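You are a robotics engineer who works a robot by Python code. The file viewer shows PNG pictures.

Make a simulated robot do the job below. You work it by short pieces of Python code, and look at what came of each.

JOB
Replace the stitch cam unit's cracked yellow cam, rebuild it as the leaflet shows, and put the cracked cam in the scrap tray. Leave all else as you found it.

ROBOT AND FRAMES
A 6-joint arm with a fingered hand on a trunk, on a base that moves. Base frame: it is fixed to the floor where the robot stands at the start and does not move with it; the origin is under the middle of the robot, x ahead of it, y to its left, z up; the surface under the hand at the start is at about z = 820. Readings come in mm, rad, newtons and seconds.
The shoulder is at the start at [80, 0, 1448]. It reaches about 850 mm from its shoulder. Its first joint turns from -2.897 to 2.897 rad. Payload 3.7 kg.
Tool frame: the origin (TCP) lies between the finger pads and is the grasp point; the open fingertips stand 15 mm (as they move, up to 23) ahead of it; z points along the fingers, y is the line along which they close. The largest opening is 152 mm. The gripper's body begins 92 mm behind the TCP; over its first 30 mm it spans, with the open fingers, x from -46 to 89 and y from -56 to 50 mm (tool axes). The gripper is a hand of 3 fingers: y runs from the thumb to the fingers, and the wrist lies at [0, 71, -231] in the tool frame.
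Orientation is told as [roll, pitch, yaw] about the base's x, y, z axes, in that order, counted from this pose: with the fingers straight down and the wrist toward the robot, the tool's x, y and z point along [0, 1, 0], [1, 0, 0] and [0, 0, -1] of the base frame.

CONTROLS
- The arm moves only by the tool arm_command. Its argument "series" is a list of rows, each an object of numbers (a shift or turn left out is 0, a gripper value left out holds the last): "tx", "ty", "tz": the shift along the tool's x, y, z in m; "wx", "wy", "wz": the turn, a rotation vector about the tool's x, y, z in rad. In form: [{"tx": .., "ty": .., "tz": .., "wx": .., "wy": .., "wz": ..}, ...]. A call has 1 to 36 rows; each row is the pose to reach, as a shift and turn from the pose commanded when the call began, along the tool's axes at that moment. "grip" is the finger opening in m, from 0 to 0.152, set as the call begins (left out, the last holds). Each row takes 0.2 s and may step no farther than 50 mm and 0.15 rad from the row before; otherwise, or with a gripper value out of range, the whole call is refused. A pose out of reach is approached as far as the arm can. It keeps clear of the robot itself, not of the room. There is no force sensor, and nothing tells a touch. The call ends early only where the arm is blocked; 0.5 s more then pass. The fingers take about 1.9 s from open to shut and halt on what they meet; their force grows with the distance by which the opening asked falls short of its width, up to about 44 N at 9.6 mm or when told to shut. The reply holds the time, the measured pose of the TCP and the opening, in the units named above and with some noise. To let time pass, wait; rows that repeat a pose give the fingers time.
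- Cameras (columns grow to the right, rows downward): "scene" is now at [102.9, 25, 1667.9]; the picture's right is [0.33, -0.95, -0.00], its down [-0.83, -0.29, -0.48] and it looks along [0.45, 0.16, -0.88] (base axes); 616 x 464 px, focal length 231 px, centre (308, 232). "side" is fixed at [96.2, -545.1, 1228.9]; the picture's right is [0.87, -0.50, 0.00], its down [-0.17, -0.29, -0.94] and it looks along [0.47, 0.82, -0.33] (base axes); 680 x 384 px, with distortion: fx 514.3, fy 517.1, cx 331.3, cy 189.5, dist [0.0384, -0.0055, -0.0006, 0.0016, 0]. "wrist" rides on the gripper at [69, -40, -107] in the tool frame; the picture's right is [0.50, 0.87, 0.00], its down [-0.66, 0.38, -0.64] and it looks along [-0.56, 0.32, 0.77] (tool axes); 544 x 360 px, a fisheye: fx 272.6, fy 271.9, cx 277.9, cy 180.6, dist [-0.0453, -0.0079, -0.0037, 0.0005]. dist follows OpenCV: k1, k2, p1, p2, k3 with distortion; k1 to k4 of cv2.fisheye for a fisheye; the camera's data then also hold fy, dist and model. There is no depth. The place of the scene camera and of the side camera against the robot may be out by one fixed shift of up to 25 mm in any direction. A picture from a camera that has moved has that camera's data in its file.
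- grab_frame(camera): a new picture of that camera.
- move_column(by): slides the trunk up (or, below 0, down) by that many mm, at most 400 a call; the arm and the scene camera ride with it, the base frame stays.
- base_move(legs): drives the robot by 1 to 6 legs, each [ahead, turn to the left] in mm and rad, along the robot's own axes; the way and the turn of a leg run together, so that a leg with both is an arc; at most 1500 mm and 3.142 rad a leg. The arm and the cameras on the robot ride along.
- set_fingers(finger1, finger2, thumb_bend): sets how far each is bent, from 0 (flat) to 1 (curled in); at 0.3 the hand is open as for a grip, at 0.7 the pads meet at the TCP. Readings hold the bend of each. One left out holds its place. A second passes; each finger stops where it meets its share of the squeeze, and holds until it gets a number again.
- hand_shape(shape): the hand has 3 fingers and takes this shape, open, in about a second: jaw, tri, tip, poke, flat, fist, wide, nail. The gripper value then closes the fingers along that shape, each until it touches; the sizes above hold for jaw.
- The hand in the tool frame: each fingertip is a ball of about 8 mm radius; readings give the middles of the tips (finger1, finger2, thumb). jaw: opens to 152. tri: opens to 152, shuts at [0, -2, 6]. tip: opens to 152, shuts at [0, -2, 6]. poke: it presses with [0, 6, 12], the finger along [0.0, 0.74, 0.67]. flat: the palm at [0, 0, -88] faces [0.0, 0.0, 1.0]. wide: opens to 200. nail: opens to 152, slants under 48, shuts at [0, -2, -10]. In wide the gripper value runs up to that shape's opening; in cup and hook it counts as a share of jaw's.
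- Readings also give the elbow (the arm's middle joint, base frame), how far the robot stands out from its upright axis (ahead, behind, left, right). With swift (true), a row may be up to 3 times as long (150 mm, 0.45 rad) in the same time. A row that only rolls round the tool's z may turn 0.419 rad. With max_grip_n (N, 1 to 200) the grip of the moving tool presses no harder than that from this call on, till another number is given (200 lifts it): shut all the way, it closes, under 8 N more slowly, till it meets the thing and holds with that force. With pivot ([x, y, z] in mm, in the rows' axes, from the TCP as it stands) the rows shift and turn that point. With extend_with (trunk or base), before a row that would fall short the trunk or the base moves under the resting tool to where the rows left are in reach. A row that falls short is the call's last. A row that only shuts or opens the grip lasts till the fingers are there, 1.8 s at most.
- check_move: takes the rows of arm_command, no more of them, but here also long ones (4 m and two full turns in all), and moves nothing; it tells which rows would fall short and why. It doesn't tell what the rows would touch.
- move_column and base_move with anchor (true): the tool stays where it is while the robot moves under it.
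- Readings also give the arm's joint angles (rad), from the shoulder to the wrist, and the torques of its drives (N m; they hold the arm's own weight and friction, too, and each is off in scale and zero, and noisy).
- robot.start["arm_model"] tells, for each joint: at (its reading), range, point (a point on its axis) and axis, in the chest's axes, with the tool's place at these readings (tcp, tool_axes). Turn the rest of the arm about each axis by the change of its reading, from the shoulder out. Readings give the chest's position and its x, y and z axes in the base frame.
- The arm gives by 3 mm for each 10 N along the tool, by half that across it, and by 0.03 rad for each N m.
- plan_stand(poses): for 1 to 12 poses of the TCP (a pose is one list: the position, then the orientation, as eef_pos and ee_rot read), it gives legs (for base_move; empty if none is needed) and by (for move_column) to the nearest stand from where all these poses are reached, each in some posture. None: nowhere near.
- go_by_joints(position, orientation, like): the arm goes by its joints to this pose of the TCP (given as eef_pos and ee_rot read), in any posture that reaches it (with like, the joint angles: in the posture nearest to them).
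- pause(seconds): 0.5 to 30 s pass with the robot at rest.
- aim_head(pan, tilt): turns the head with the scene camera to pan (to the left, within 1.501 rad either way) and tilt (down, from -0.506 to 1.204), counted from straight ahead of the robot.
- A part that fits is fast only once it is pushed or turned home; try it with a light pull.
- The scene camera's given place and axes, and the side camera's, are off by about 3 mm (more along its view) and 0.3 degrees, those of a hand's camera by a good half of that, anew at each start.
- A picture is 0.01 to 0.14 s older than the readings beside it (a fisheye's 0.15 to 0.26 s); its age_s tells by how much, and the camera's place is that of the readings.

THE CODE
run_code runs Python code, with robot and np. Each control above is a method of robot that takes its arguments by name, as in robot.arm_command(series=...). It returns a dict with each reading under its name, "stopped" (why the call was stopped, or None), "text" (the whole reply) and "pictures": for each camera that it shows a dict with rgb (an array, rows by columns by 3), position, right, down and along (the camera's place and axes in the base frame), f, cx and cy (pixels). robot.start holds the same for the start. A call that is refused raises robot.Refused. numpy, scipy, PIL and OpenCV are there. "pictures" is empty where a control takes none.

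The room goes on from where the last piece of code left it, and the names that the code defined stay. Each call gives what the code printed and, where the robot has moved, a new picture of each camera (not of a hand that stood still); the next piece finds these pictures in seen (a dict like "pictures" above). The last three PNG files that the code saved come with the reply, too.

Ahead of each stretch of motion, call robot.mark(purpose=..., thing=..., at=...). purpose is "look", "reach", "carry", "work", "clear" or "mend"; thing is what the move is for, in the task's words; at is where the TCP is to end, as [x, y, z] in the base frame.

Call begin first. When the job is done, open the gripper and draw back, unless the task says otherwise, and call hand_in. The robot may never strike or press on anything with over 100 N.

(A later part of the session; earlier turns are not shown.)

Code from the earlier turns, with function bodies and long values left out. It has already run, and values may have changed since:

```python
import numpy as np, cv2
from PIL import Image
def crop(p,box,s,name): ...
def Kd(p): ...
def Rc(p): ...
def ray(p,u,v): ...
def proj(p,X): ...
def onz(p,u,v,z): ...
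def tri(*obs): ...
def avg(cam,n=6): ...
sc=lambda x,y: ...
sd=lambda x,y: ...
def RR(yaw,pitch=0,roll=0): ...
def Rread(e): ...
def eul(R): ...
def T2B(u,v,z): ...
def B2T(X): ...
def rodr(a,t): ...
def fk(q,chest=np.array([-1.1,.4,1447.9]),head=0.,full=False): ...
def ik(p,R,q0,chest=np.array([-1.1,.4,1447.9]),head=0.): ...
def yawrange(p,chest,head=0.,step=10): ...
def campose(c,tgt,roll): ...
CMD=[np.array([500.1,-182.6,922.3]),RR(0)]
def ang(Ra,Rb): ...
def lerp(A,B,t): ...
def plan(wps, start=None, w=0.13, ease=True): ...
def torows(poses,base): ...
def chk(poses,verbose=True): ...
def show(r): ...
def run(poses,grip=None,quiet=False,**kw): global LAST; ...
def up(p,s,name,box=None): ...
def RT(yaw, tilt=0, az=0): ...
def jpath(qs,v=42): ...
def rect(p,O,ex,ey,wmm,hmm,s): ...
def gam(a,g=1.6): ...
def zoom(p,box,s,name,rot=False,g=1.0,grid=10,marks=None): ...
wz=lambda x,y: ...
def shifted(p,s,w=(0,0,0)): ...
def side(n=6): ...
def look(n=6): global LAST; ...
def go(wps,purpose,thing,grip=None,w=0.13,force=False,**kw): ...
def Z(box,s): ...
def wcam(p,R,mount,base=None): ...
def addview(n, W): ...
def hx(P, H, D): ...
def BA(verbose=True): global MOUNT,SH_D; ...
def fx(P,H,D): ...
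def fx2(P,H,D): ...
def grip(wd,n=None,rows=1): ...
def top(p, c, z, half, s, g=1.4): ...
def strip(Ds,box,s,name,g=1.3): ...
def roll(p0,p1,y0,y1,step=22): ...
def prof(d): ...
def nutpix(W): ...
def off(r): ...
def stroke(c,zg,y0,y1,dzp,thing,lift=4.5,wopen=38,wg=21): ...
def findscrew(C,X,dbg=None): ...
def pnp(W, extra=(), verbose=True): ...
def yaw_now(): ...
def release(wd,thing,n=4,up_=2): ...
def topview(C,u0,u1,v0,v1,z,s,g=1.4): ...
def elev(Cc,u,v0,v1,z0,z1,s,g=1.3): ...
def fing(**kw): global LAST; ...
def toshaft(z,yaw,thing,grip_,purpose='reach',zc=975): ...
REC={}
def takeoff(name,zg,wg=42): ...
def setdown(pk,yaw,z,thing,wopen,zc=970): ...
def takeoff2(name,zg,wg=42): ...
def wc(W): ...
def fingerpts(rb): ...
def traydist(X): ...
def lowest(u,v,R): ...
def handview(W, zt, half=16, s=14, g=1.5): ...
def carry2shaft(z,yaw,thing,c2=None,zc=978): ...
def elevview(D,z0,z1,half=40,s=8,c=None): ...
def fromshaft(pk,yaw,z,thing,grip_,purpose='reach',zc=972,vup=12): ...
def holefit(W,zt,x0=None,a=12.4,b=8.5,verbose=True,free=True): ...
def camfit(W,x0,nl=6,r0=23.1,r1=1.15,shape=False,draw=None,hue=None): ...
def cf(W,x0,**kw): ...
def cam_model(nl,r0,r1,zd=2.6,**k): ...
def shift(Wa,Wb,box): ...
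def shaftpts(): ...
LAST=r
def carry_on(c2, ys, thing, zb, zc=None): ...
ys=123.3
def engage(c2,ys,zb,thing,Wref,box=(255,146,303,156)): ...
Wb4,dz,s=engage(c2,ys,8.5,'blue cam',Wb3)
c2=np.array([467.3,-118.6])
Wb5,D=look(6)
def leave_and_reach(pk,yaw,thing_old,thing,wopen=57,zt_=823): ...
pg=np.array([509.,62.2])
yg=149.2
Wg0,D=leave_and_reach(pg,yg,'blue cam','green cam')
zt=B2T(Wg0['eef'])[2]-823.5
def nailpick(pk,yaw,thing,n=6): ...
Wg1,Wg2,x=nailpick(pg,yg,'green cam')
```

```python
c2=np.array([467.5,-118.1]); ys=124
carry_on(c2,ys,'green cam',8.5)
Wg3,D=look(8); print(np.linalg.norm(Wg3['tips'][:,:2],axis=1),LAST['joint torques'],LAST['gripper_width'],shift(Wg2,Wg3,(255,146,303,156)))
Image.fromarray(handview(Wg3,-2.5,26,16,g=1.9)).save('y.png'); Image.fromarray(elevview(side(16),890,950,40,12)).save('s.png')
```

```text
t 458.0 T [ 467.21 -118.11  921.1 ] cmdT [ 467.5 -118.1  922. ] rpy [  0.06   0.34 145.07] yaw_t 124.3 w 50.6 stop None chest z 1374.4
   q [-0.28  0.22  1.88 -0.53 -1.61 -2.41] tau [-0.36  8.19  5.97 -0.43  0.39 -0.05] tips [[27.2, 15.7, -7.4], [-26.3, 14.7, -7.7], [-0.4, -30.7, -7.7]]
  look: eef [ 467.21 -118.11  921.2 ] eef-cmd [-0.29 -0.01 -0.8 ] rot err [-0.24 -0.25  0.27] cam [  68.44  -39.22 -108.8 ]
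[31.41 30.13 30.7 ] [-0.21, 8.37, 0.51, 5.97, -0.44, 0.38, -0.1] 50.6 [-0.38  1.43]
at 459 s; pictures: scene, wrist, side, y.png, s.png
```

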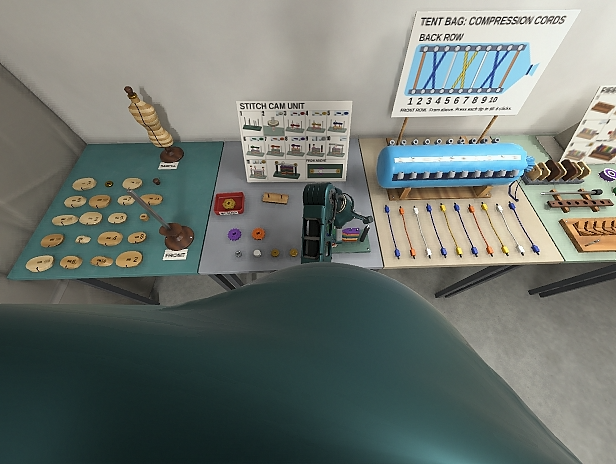

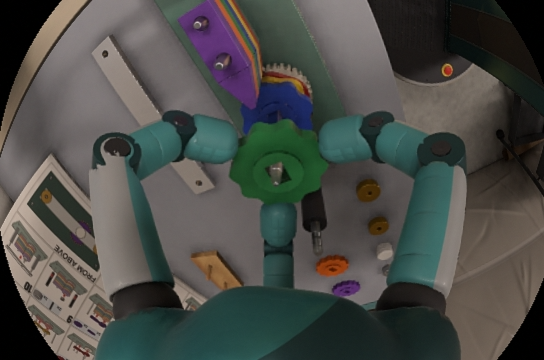

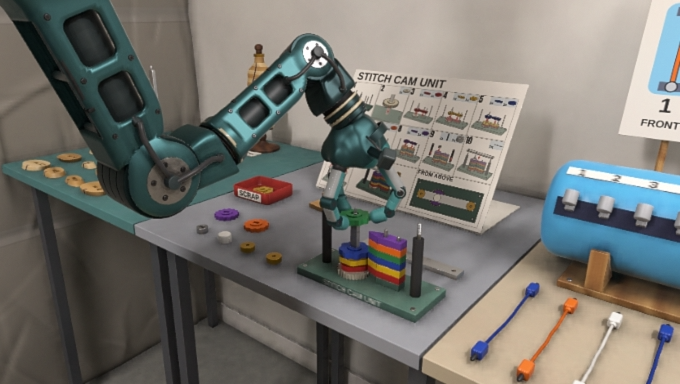

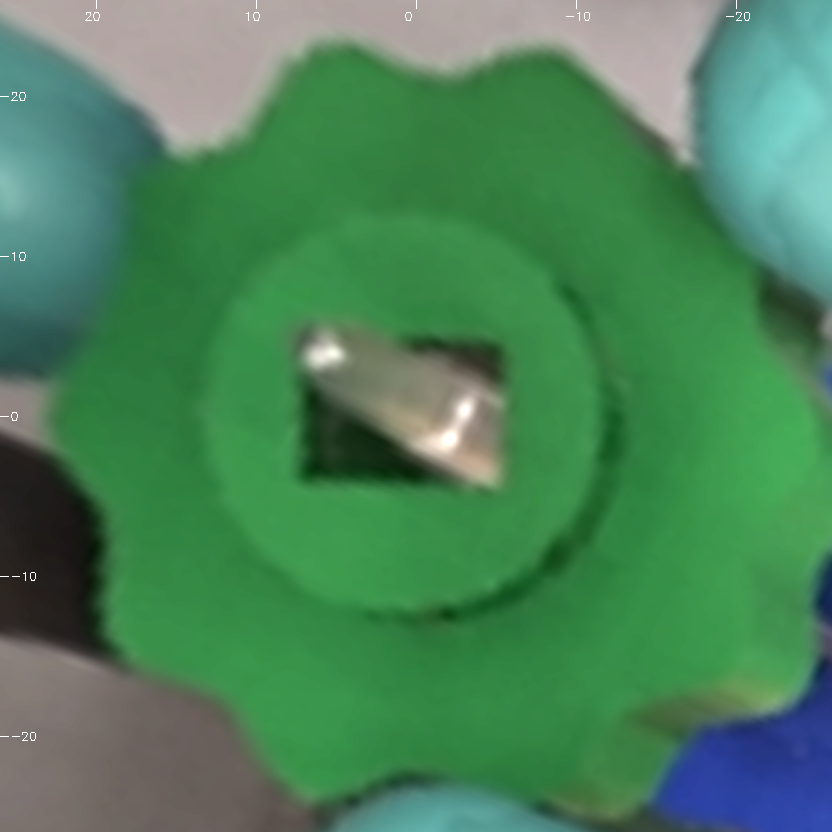

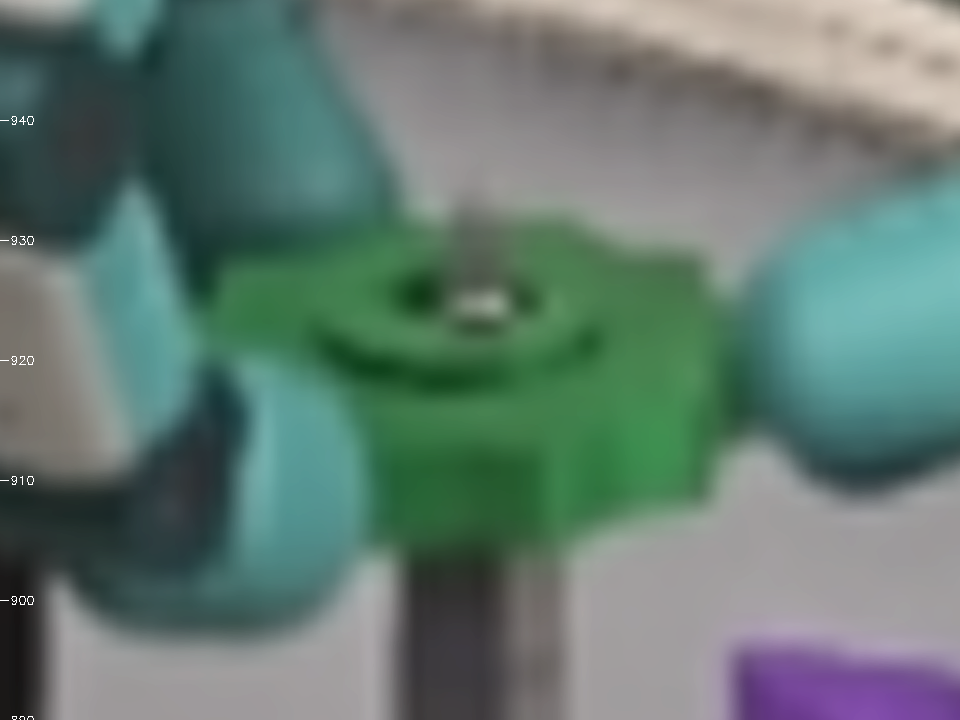

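```python
c2=np.array([467.6,-119.2])
Wg4,dz,s=engage(c2,ys,8.5,'green cam',Wg3)
Image.fromarray(np.hstack([handview(Wg3,-2.5,26,12,g=1.9),handview(Wg4,-2.5,26,12,g=1.9)])).save('y.png'); Image.fromarray(elevview(side(16),890,950,40,10)).save('s.png')
```

```text
t 459.7 T [ 467.79 -119.4   915.7 ] cmdT [ 467.6 -119.2  915.5] rpy [  0.06   0.34 145.07] yaw_t 124.3 w 50.6 stop None chest z 1374.4
   q [-0.27  0.22  1.86 -0.52 -1.59 -2.4 ] tau [-0.44  8.57  5.79 -0.48  0.47 -0.01] tips [[27.2, 15.7, -7.4], [-26.3, 14.7, -7.7], [-0.4, -30.7, -7.7]]
  look: eef [ 467.82 -119.3   915.7 ] eef-cmd [ 0.22 -0.1   0.2 ] rot err [-0.24 -0.25  0.27] cam [  69.27  -39.06 -106.2 ]
[31.41 30.13 30.7 ] [-0.74, 8.58, 0.72, 5.97, -0.47, 0.41, -0.02] 50.6 [0.16 0.1 ]
at 460 s; pictures: scene, wrist, side, y.png, s.png
```

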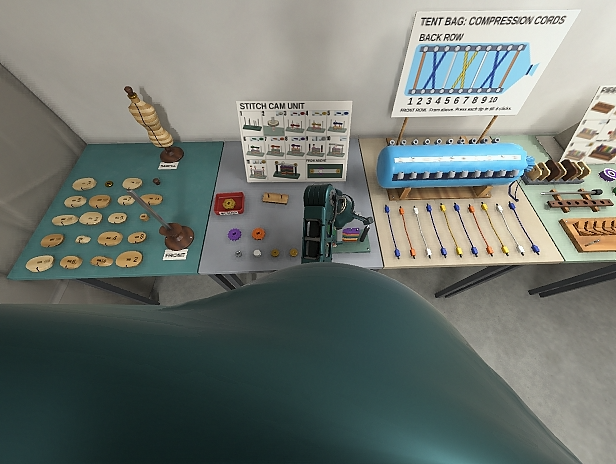

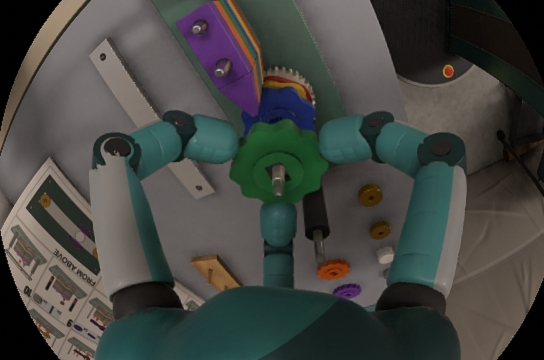

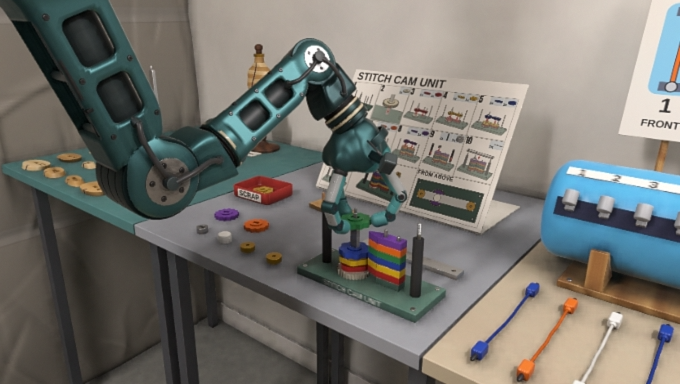

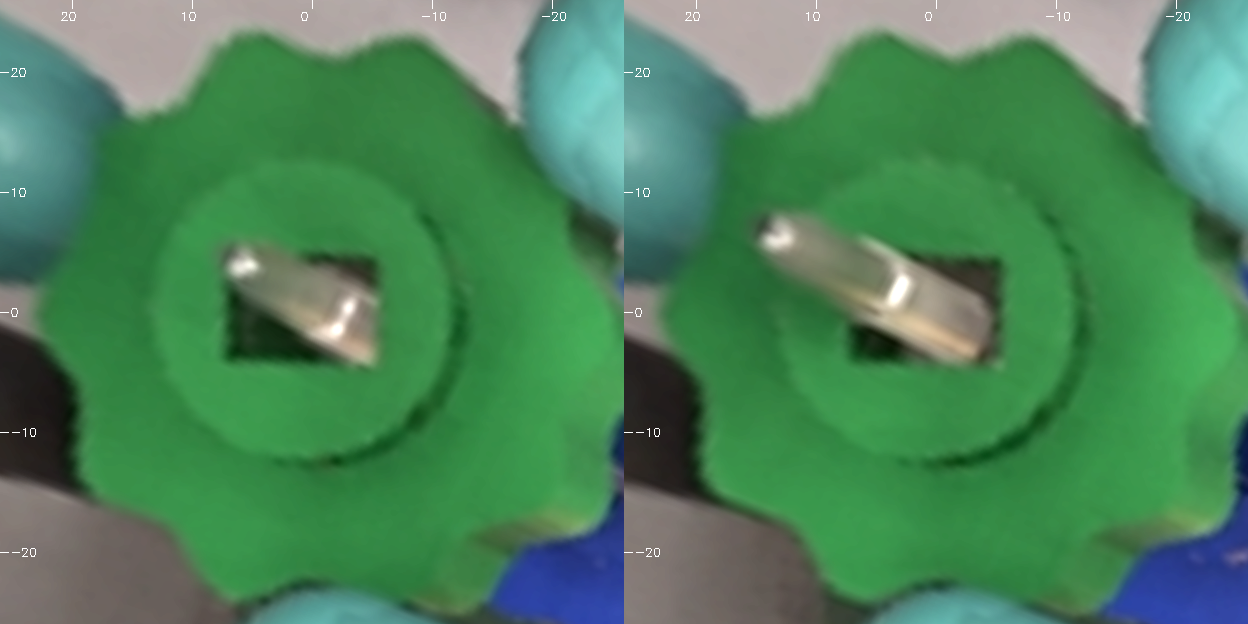

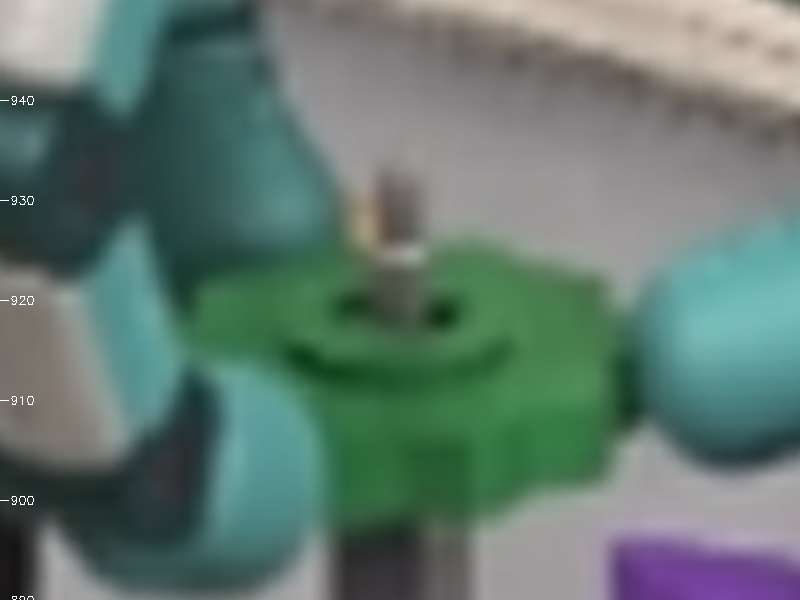

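```python
def slide(c2,ys,zs,thing,Wref):
    go([(T2B(*c2,905),RT(ys),3.5,0),(T2B(*c2,zs+6),RT(ys),6,0),(T2B(*c2,zs),RT(ys),2.5)] if zs<895 else [(T2B(*c2,zs),RT(ys),3)],'carry',thing)
    W,D=look(6); s=shift(Wref,W,(255,146,303,156)); print(LAST['gripper_width'],LAST['joint torques'],s)
    return W,B2T(W['eef'])[2]-zs,s
def parked(k):
    W=REC[k][1]; x=holefit(W,B2T(W['eef'])[2]-822.2,verbose=False); a=np.radians(27)
    return B2T(W['eef'])[:2]+[x[0]*np.cos(a)-x[1]*np.sin(a),x[0]*np.sin(a)+x[1]*np.cos(a)]
print(parked('orange'),parked('purple'))
c2=np.array([467.6,-119.0])
Wg5,dz,s=slide(c2,ys,877,'green cam',Wg4); e1=elevview(side(12),820,930,55,6)
assert dz<2.5 and np.abs(s).max()<2
po=parked('orange'); yo=149.6
Wo0,D=leave_and_reach(po,yo,'green cam','orange cam')
zt=B2T(Wo0['eef'])[2]-823.5; holefit(Wo0,zt)
Image.fromarray(handview(Wo0,zt,45,8)).save('y.png'); Image.fromarray(np.hstack([e1,elevview(side(12),820,930,55,6)])).save('s.png')
```

```text
[508.36 152.88] [507.73 241.61]
t 462.6 T [ 468.51 -118.92  877.3 ] cmdT [ 467.6 -119.   877. ] rpy [  0.06   0.34 145.07] yaw_t 124.3 w 50.2 stop None chest z 1374.5
   q [-0.27  0.18  1.76 -0.53 -1.47 -2.33] tau [-0.29  8.57  6.1  -0.31  0.44  0.06] tips [[27.2, 15.7, -7.4], [-26.3, 14.7, -7.7], [-0.4, -30.7, -7.7]]
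  look: eef [ 468.51 -118.92  877.3 ] eef-cmd [0.91 0.08 0.3 ] rot err [-0.2  -0.28  0.27] cam [  69.12  -39.64 -107.36]
50.1 [-0.83, 8.07, 0.27, 5.78, -0.41, 0.41, 0.0] [0.05 0.89]
t 468.5 T [510.33 153.38 824.9 ] cmdT [508.36 152.88 823.  ] rpy [  0.17   0.29 170.05] yaw_t 149.3 w 56.4 stop None chest z 1374.2
   q [-0.89  0.41  1.21 -0.63 -1.3  -2.  ] tau [-0.93  8.57  4.67 -0.11  0.01 -0.05] tips [[30.2, 18.3, -3.2], [-31.0, 17.7, -3.4], [-0.4, -36.3, -3.6]]
  look: eef [510.33 153.38 824.9 ] eef-cmd [1.97 0.49 1.9 ] rot err [-0.13 -0.44 -0.29] cam [  68.98  -39.56 -107.32]
[35.31 36.62 36.3 ] [-3.2 -4.6 -3.6] [-0.67, 9.1, 0.16, 3.73, 0.04, -0.04, 0.03]
  hole at zt 1.4: du -1.45 dv 0.56 ang -1.3 size 12.33 x 8.47
at 469 s; pictures: scene, wrist, side, y.png, s.png
```

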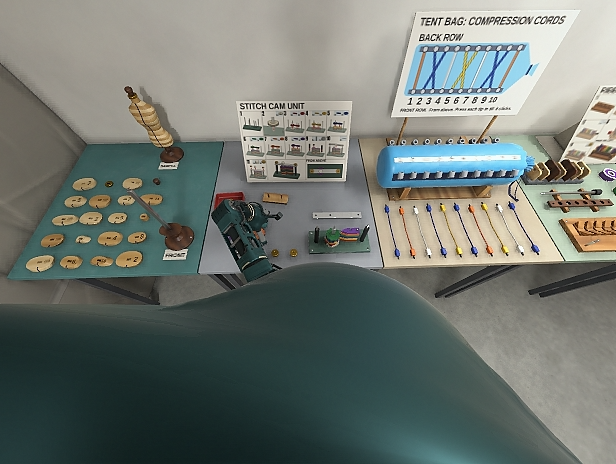

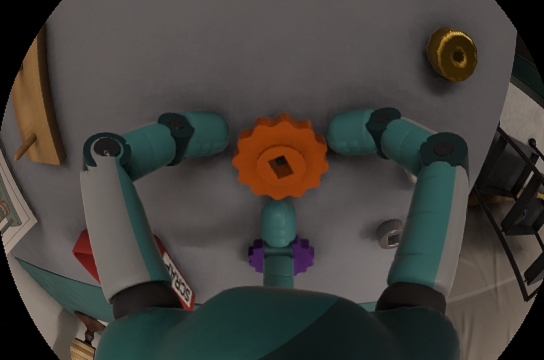

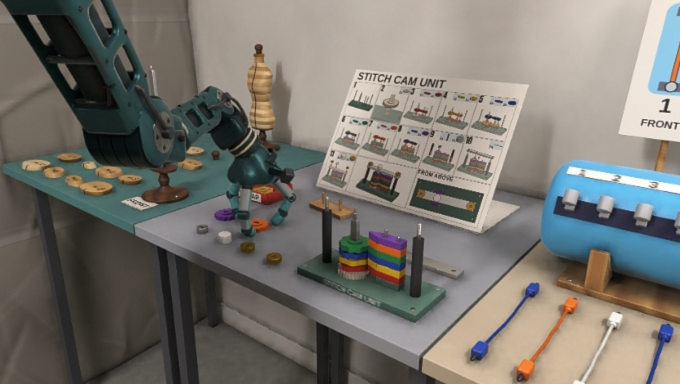

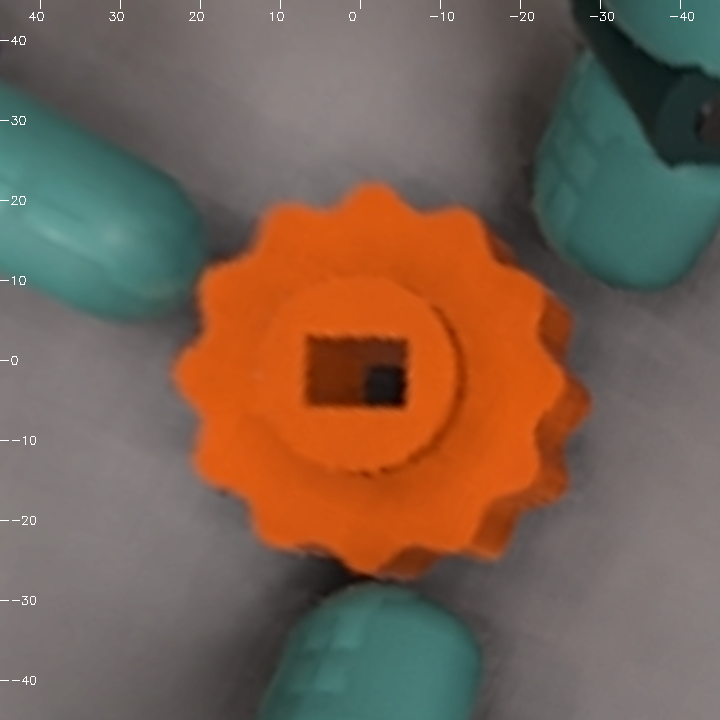

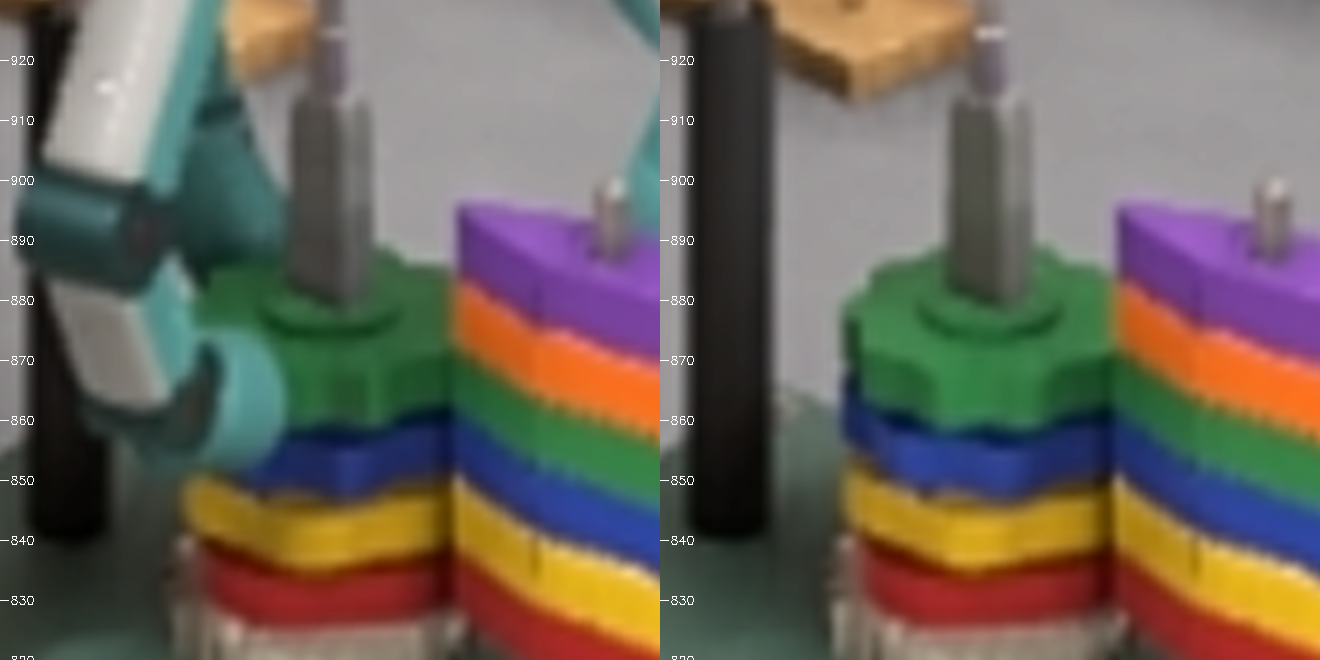

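```python
Wo1,Wo2,x=nailpick(po,yo,'orange cam')
```

```text
look: eef [509.39 154.59 821.  ] eef-cmd [1.04 1.7  2.5 ] rot err [-0.07 -0.05 -0.29] cam [  70.06  -39.61 -106.59]
  hole at zt -2.5: du 0.22 dv 0.53 ang -1.7 size 12.29 x 8.55
  look: eef [508.51 153.96 844.6 ] eef-cmd [ 0.16  1.07 -0.4 ] rot err [-0.33  0.11 -0.17] cam [  70.46  -39.32 -107.02]
[30.74 29.98 30.5 ] [ -9.8 -10.  -11.5] 43.7 [-0.29 -2.15]
  hole at zt -2.8: du 0.80 dv 2.88 ang -2.0 size 12.61 x 8.95
at 473 s; pictures: scene, wrist, side, y.png, s.png
```

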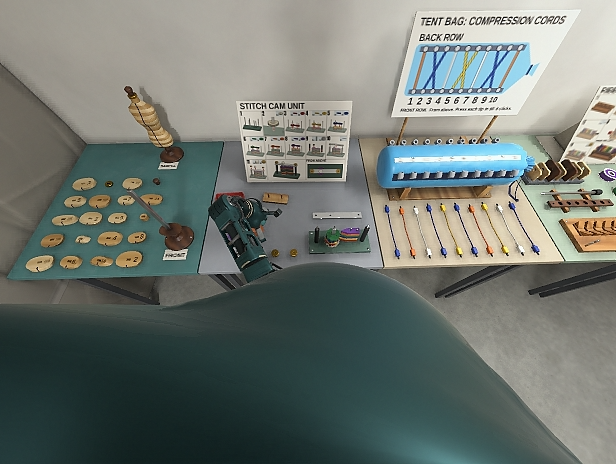

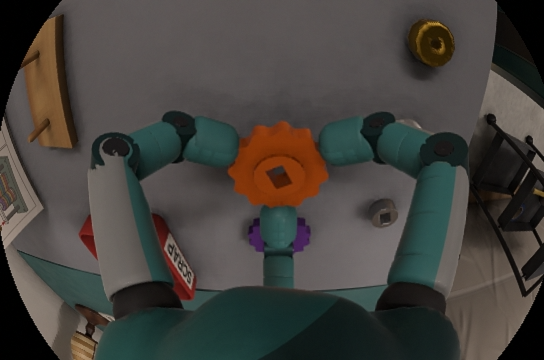

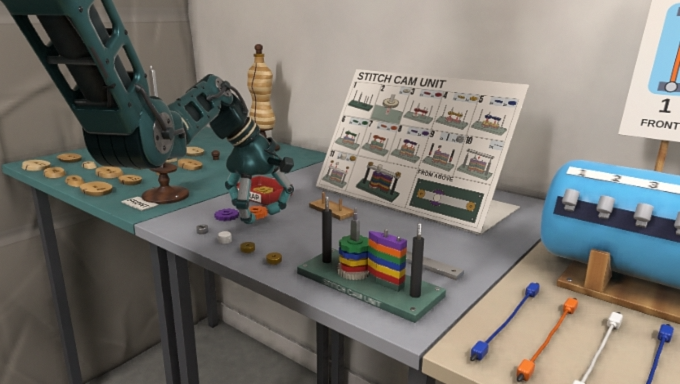

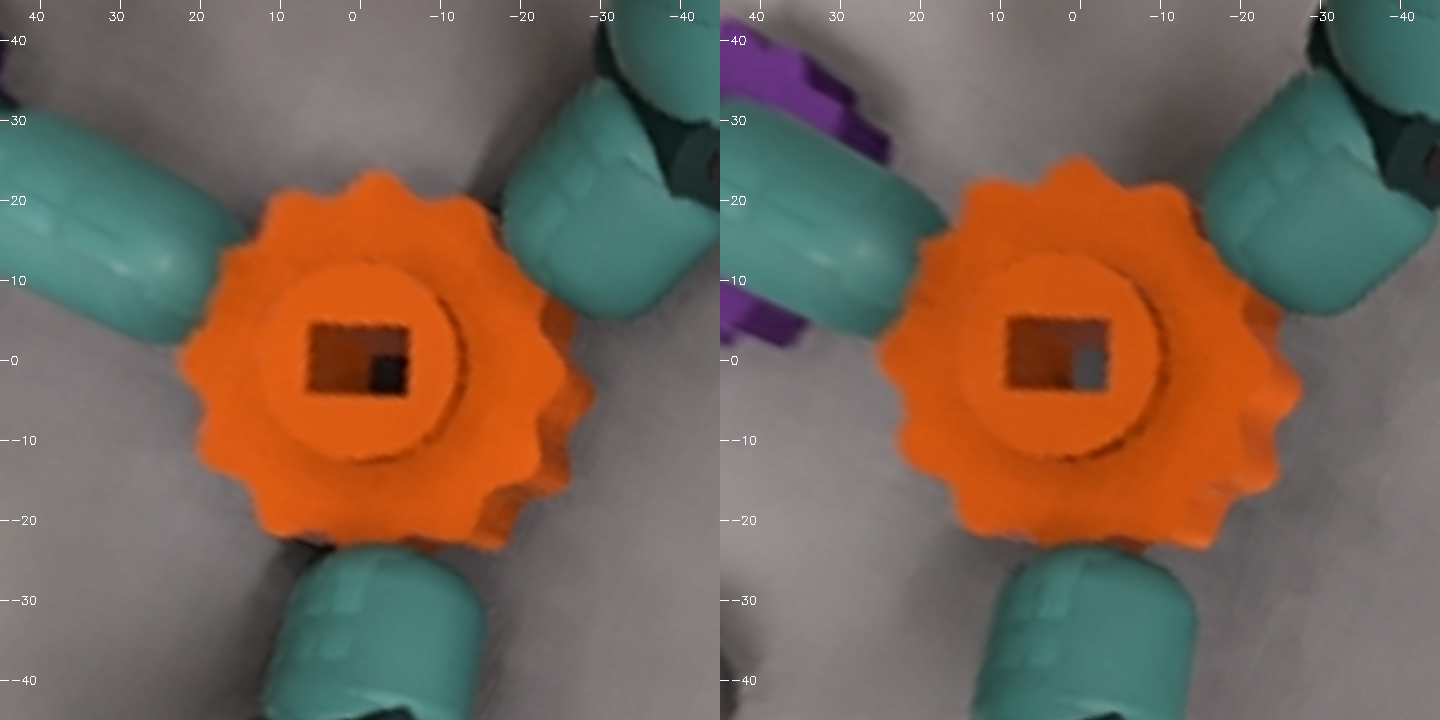

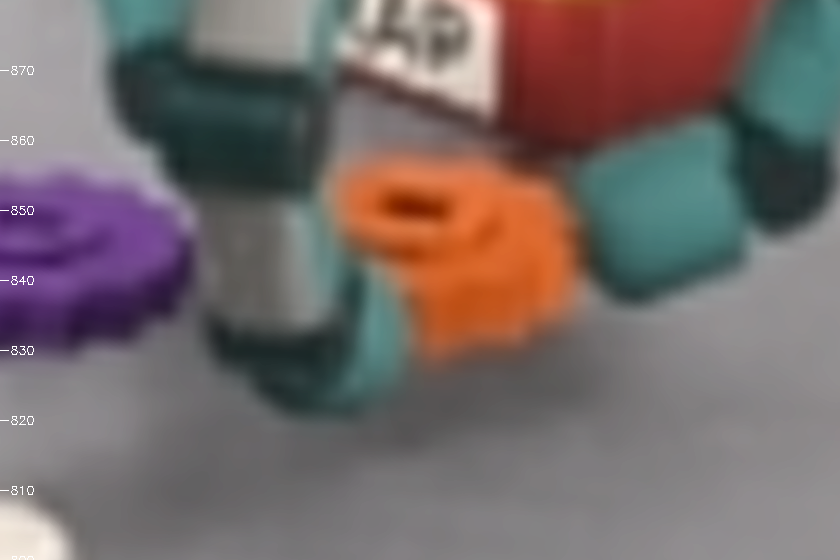

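```python
holefit(Wo2,-6.2)
c2=np.array([467.7,-118.9]); ys=124; zb=5.0
carry_on(c2,ys,'orange cam',zb,zc=962)
Wo3,D=look(8); print(np.linalg.norm(Wo3['tips'][:,:2],axis=1),Wo3['tips'][:,2],LAST['joint torques'],LAST['gripper_width'])
Image.fromarray(handview(Wo3,-6.2,26,16,g=1.6)).save('y.png'); Image.fromarray(elevview(side(16),890,950,40,12)).save('s.png')
```

```text
hole at zt -6.2: du -0.45 dv 0.38 ang -2.1 size 12.20 x 8.66
t 477.3 T [ 467.96 -117.54  919.2 ] cmdT [ 467.7 -118.9  918.5] rpy [ -0.06   0.06 144.9 ] yaw_t 124.1 w 43.4 stop None chest z 1373.9
   q [-0.27  0.22  1.87 -0.52 -1.6  -2.4 ] tau [-0.58  8.1   6.11 -0.51  0.4  -0.04] tips [[25.8, 15.2, -9.5], [-25.9, 15.1, -10.0], [-0.1, -29.6, -9.8]]
  look: eef [ 467.87 -117.5   919.3 ] eef-cmd [0.17 1.4  0.8 ] rot err [ 0.01 -0.08  0.1 ] cam [  70.1   -40.04 -106.83]
[29.94 29.98 29.6 ] [ -9.5 -10.   -9.8] [-0.46, 8.71, 0.18, 6.11, -0.49, 0.33, -0.12] 43.4
at 478 s; pictures: scene, wrist, side, y.png, s.png
```

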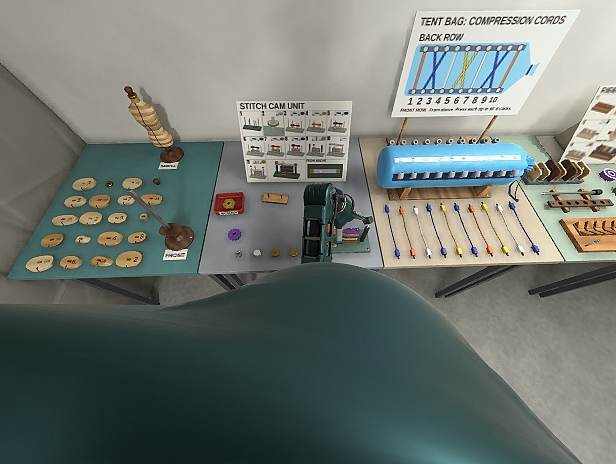

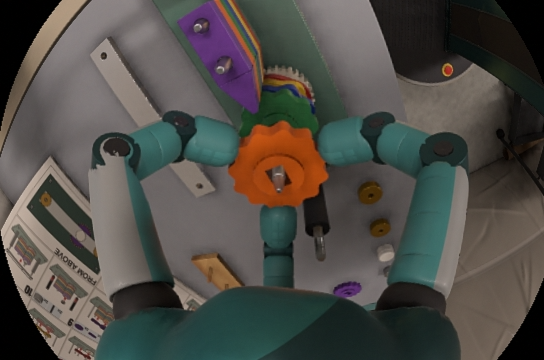

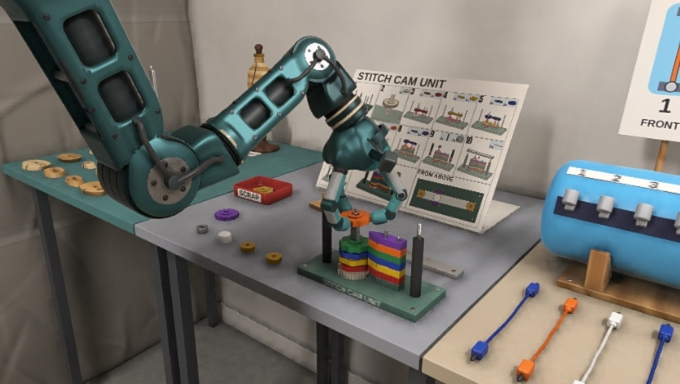

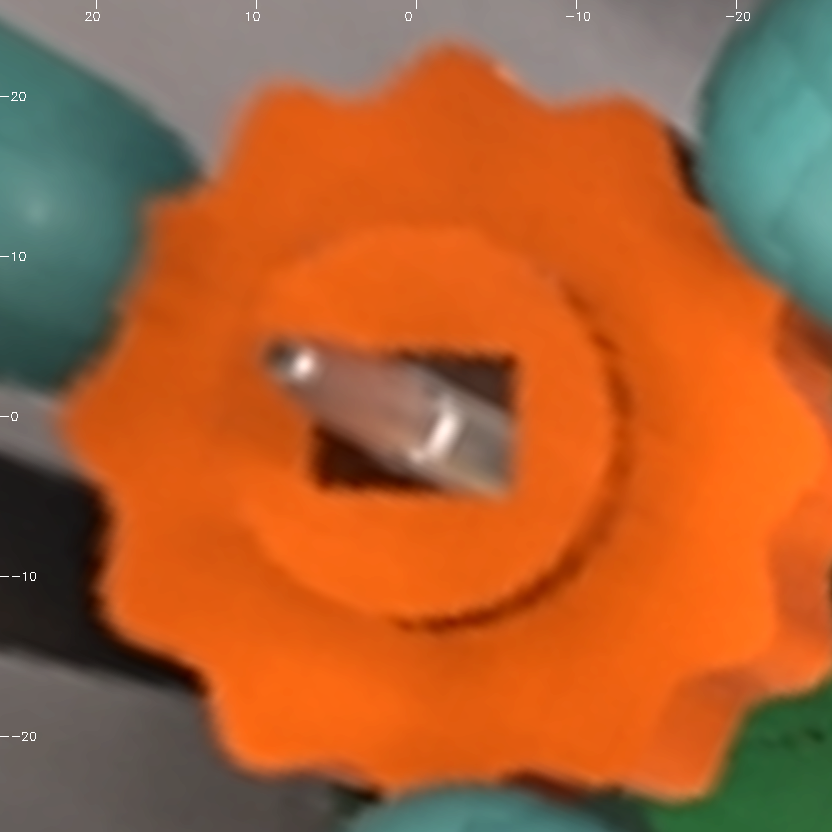

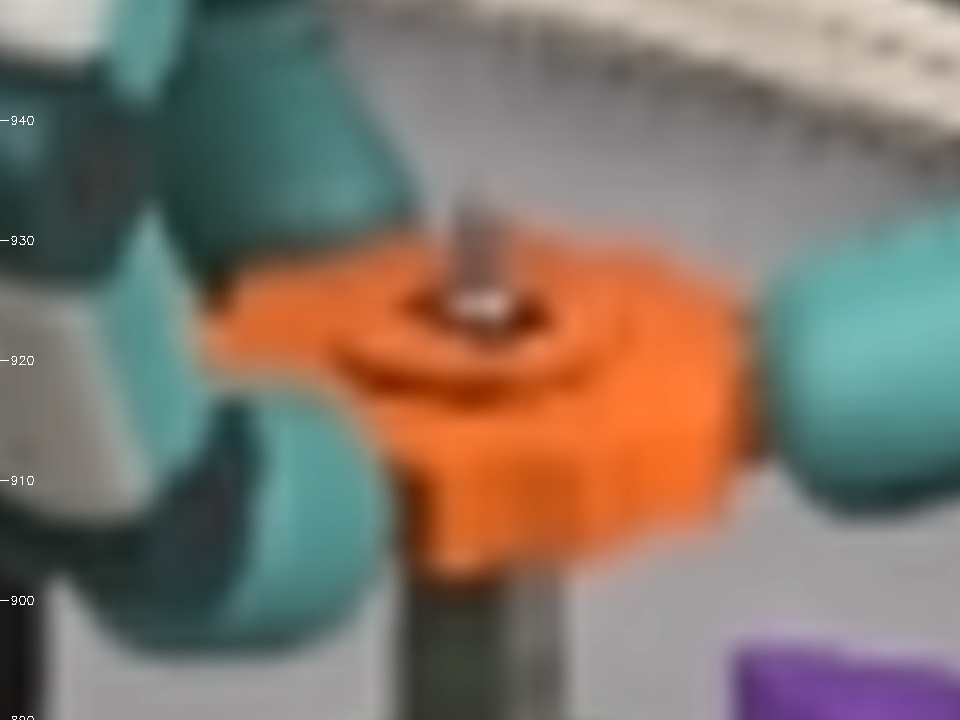

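```python
c2=np.array([467.9,-118.0]); zb=6.5
Wo4,dz,s=engage(c2,ys,zb,'orange cam',Wo3); D=side(16)
Image.fromarray(np.hstack([handview(Wo3,-6.2,26,12,g=1.6),handview(Wo4,-6.2,26,12,g=1.6)])).save('y.png'); Image.fromarray(elevview(D,890,950,40,10)).save('s.png')
if dz<1.6 and np.abs(s).max()<1.3:
    Wo5,dz,s=slide(np.array([467.8,-118.3]),ys,886,'orange cam',Wo4); Image.fromarray(elevview(side(12),820,930,55,6)).save('g.png')
```

```text
t 479.0 T [ 466.72 -118.56  912.7 ] cmdT [ 467.9 -118.   913.5] rpy [ -0.06  -0.06 144.9 ] yaw_t 124.1 w 43.4 stop None chest z 1373.9
   q [-0.28  0.22  1.85 -0.52 -1.58 -2.4 ] tau [-0.66  7.98  5.89 -0.19  0.41  0.04] tips [[25.8, 15.2, -9.5], [-25.9, 15.1, -10.0], [-0.1, -29.6, -9.8]]
  look: eef [ 466.88 -118.41  912.7 ] eef-cmd [-1.02 -0.41 -0.8 ] rot err [ 0.01 -0.08  0.1 ] cam [  68.82  -40.12 -108.03]
[29.94 29.98 29.6 ] [-1.34, 9.26, 0.46, 5.99, 0.08, 0.54, 0.18] 43.4 [0.36 0.16]
t 481.4 T [ 467.51 -118.44  886.1 ] cmdT [ 467.8 -118.3  886. ] rpy [ -0.06   0.06 144.9 ] yaw_t 124.1 w 43.2 stop None chest z 1374.4
   q [-0.28  0.19  1.78 -0.53 -1.5  -2.35] tau [-1.42  7.77  4.97 -0.04  0.16  0.06] tips [[25.8, 15.2, -9.5], [-25.9, 15.1, -10.0], [-0.1, -29.6, -9.8]]
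  look: eef [ 467.51 -118.44  885.9 ] eef-cmd [-0.29 -0.14 -0.1 ] rot err [ 0.06 -0.11  0.1 ] cam [  68.59  -39.42 -107.6 ]
43.6 [-0.57, 7.02, 0.27, 5.29, -0.15, 0.27, -0.03] [-0.22  0.24]
at 482 s; pictures: scene, wrist, side, y.png, s.png, g.png
```

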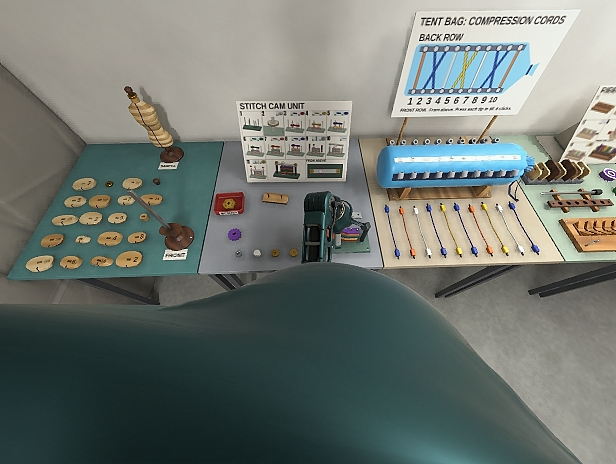

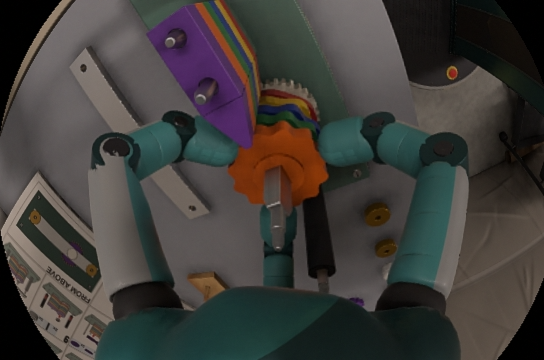

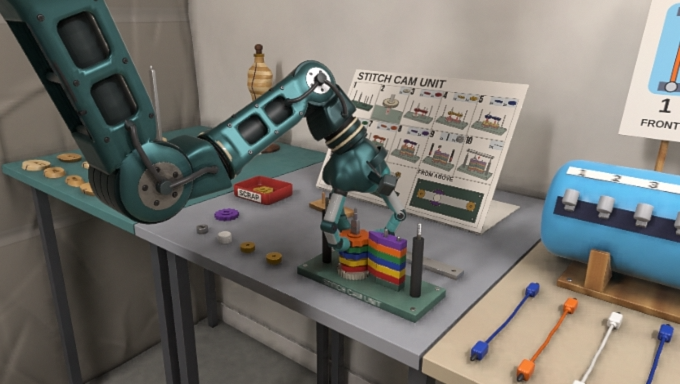

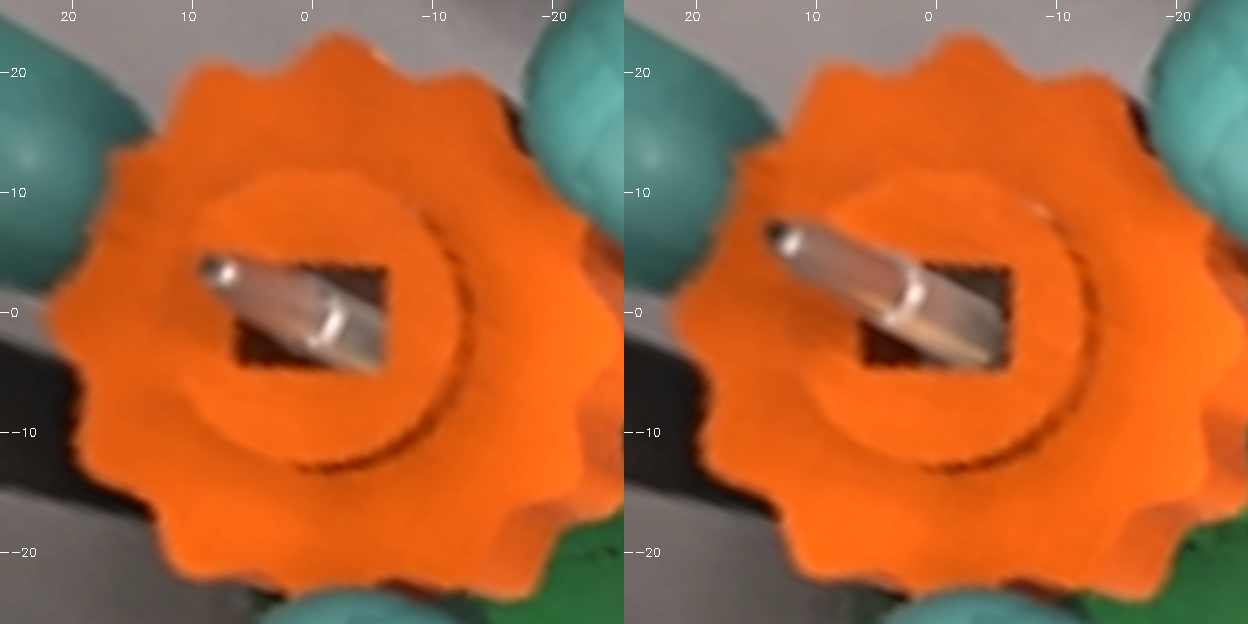

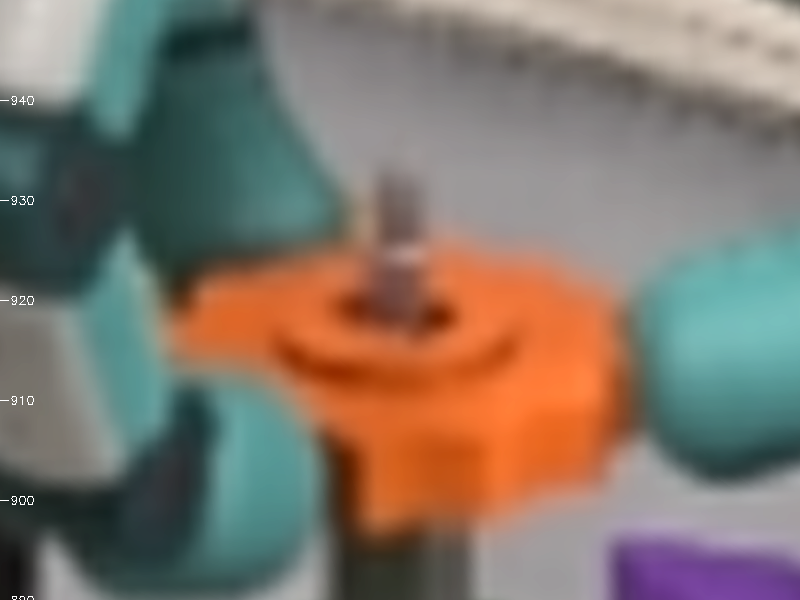

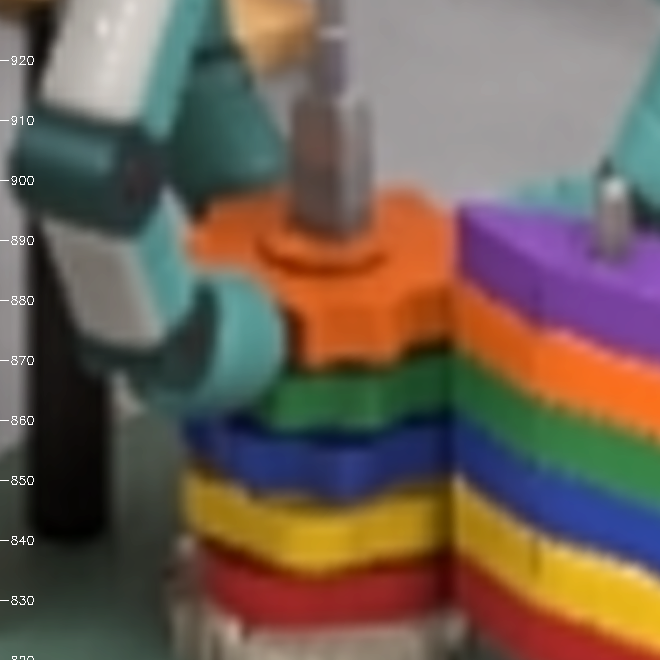

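```python
pp_=parked('purple'); yp=149.6
print([ (y,ik(T2B(*pp_,817),RT(y),np.array([-1.05,.55,0,.9,-.7,-1.3,-1.8]),np.array(LAST['chest position']))) for y in (149.6,)])
Wp0,D=leave_and_reach(pp_,yp,'orange cam','purple cam')
zt=B2T(Wp0['eef'])[2]-823.5; x=holefit(Wp0,zt)
Image.fromarray(handview(Wp0,zt,45,8)).save('g.png')
if np.hypot(x[0],x[1]-.8)<2.5 and 823.8<B2T(Wp0['eef'])[2]<827:
    Wp1,Wp2,x=nailpick(pp_,yp,'purple cam')
```

```text
[(149.6, (array([-1.05,  0.62,  0.  ,  0.82, -0.69, -1.24, -1.76]), True))]
t 487.7 T [509.26 241.82 825.2 ] cmdT [507.73 241.61 823.  ] rpy [ -0.11   0.29 170.28] yaw_t 149.5 w 57.1 stop None chest z 1373.8
   q [-1.05  0.61  0.86 -0.69 -1.27 -1.78] tau [-0.57 10.9   3.85 -0.11  0.1   0.11] tips [[31.9, 17.7, -4.3], [-31.8, 18.2, -3.7], [-0.1, -36.0, -3.9]]
  look: eef [509.3  241.91 825.1 ] eef-cmd [1.57 0.3  2.1 ] rot err [ 0.08 -0.19 -0.12] cam [  69.63  -39.17 -107.12]
[36.48 37.1  36.  ] [-4.3 -4.7 -3.9] [-0.69, 10.92, 0.5, 4.15, -0.23, 0.11, 0.11]
  hole at zt 1.6: du -0.40 dv 0.61 ang -1.7 size 12.32 x 8.41
  look: eef [510.16 242.76 820.6 ] eef-cmd [2.42 1.15 2.1 ] rot err [ 0.14 -0.2  -0.12] cam [  70.38  -38.3  -107.6 ]
  hole at zt -2.9: du -0.03 dv 0.16 ang -1.4 size 12.16 x 8.40
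  look: eef [508.19 242.65 843.7 ] eef-cmd [ 0.46  1.04 -1.3 ] rot err [-0.05  0.07 -0.17] cam [  69.84  -38.08 -107.17]
[31.56 30.74 31.31] [-7.5 -6.7 -6.6] 51.7 [ 0.65 -0.96]
  hole at zt -2.8: du -0.50 dv -0.37 ang -2.6 size 12.20 x 8.64
at 492 s; pictures: scene, wrist, side, g.png, y.png, s.png
```

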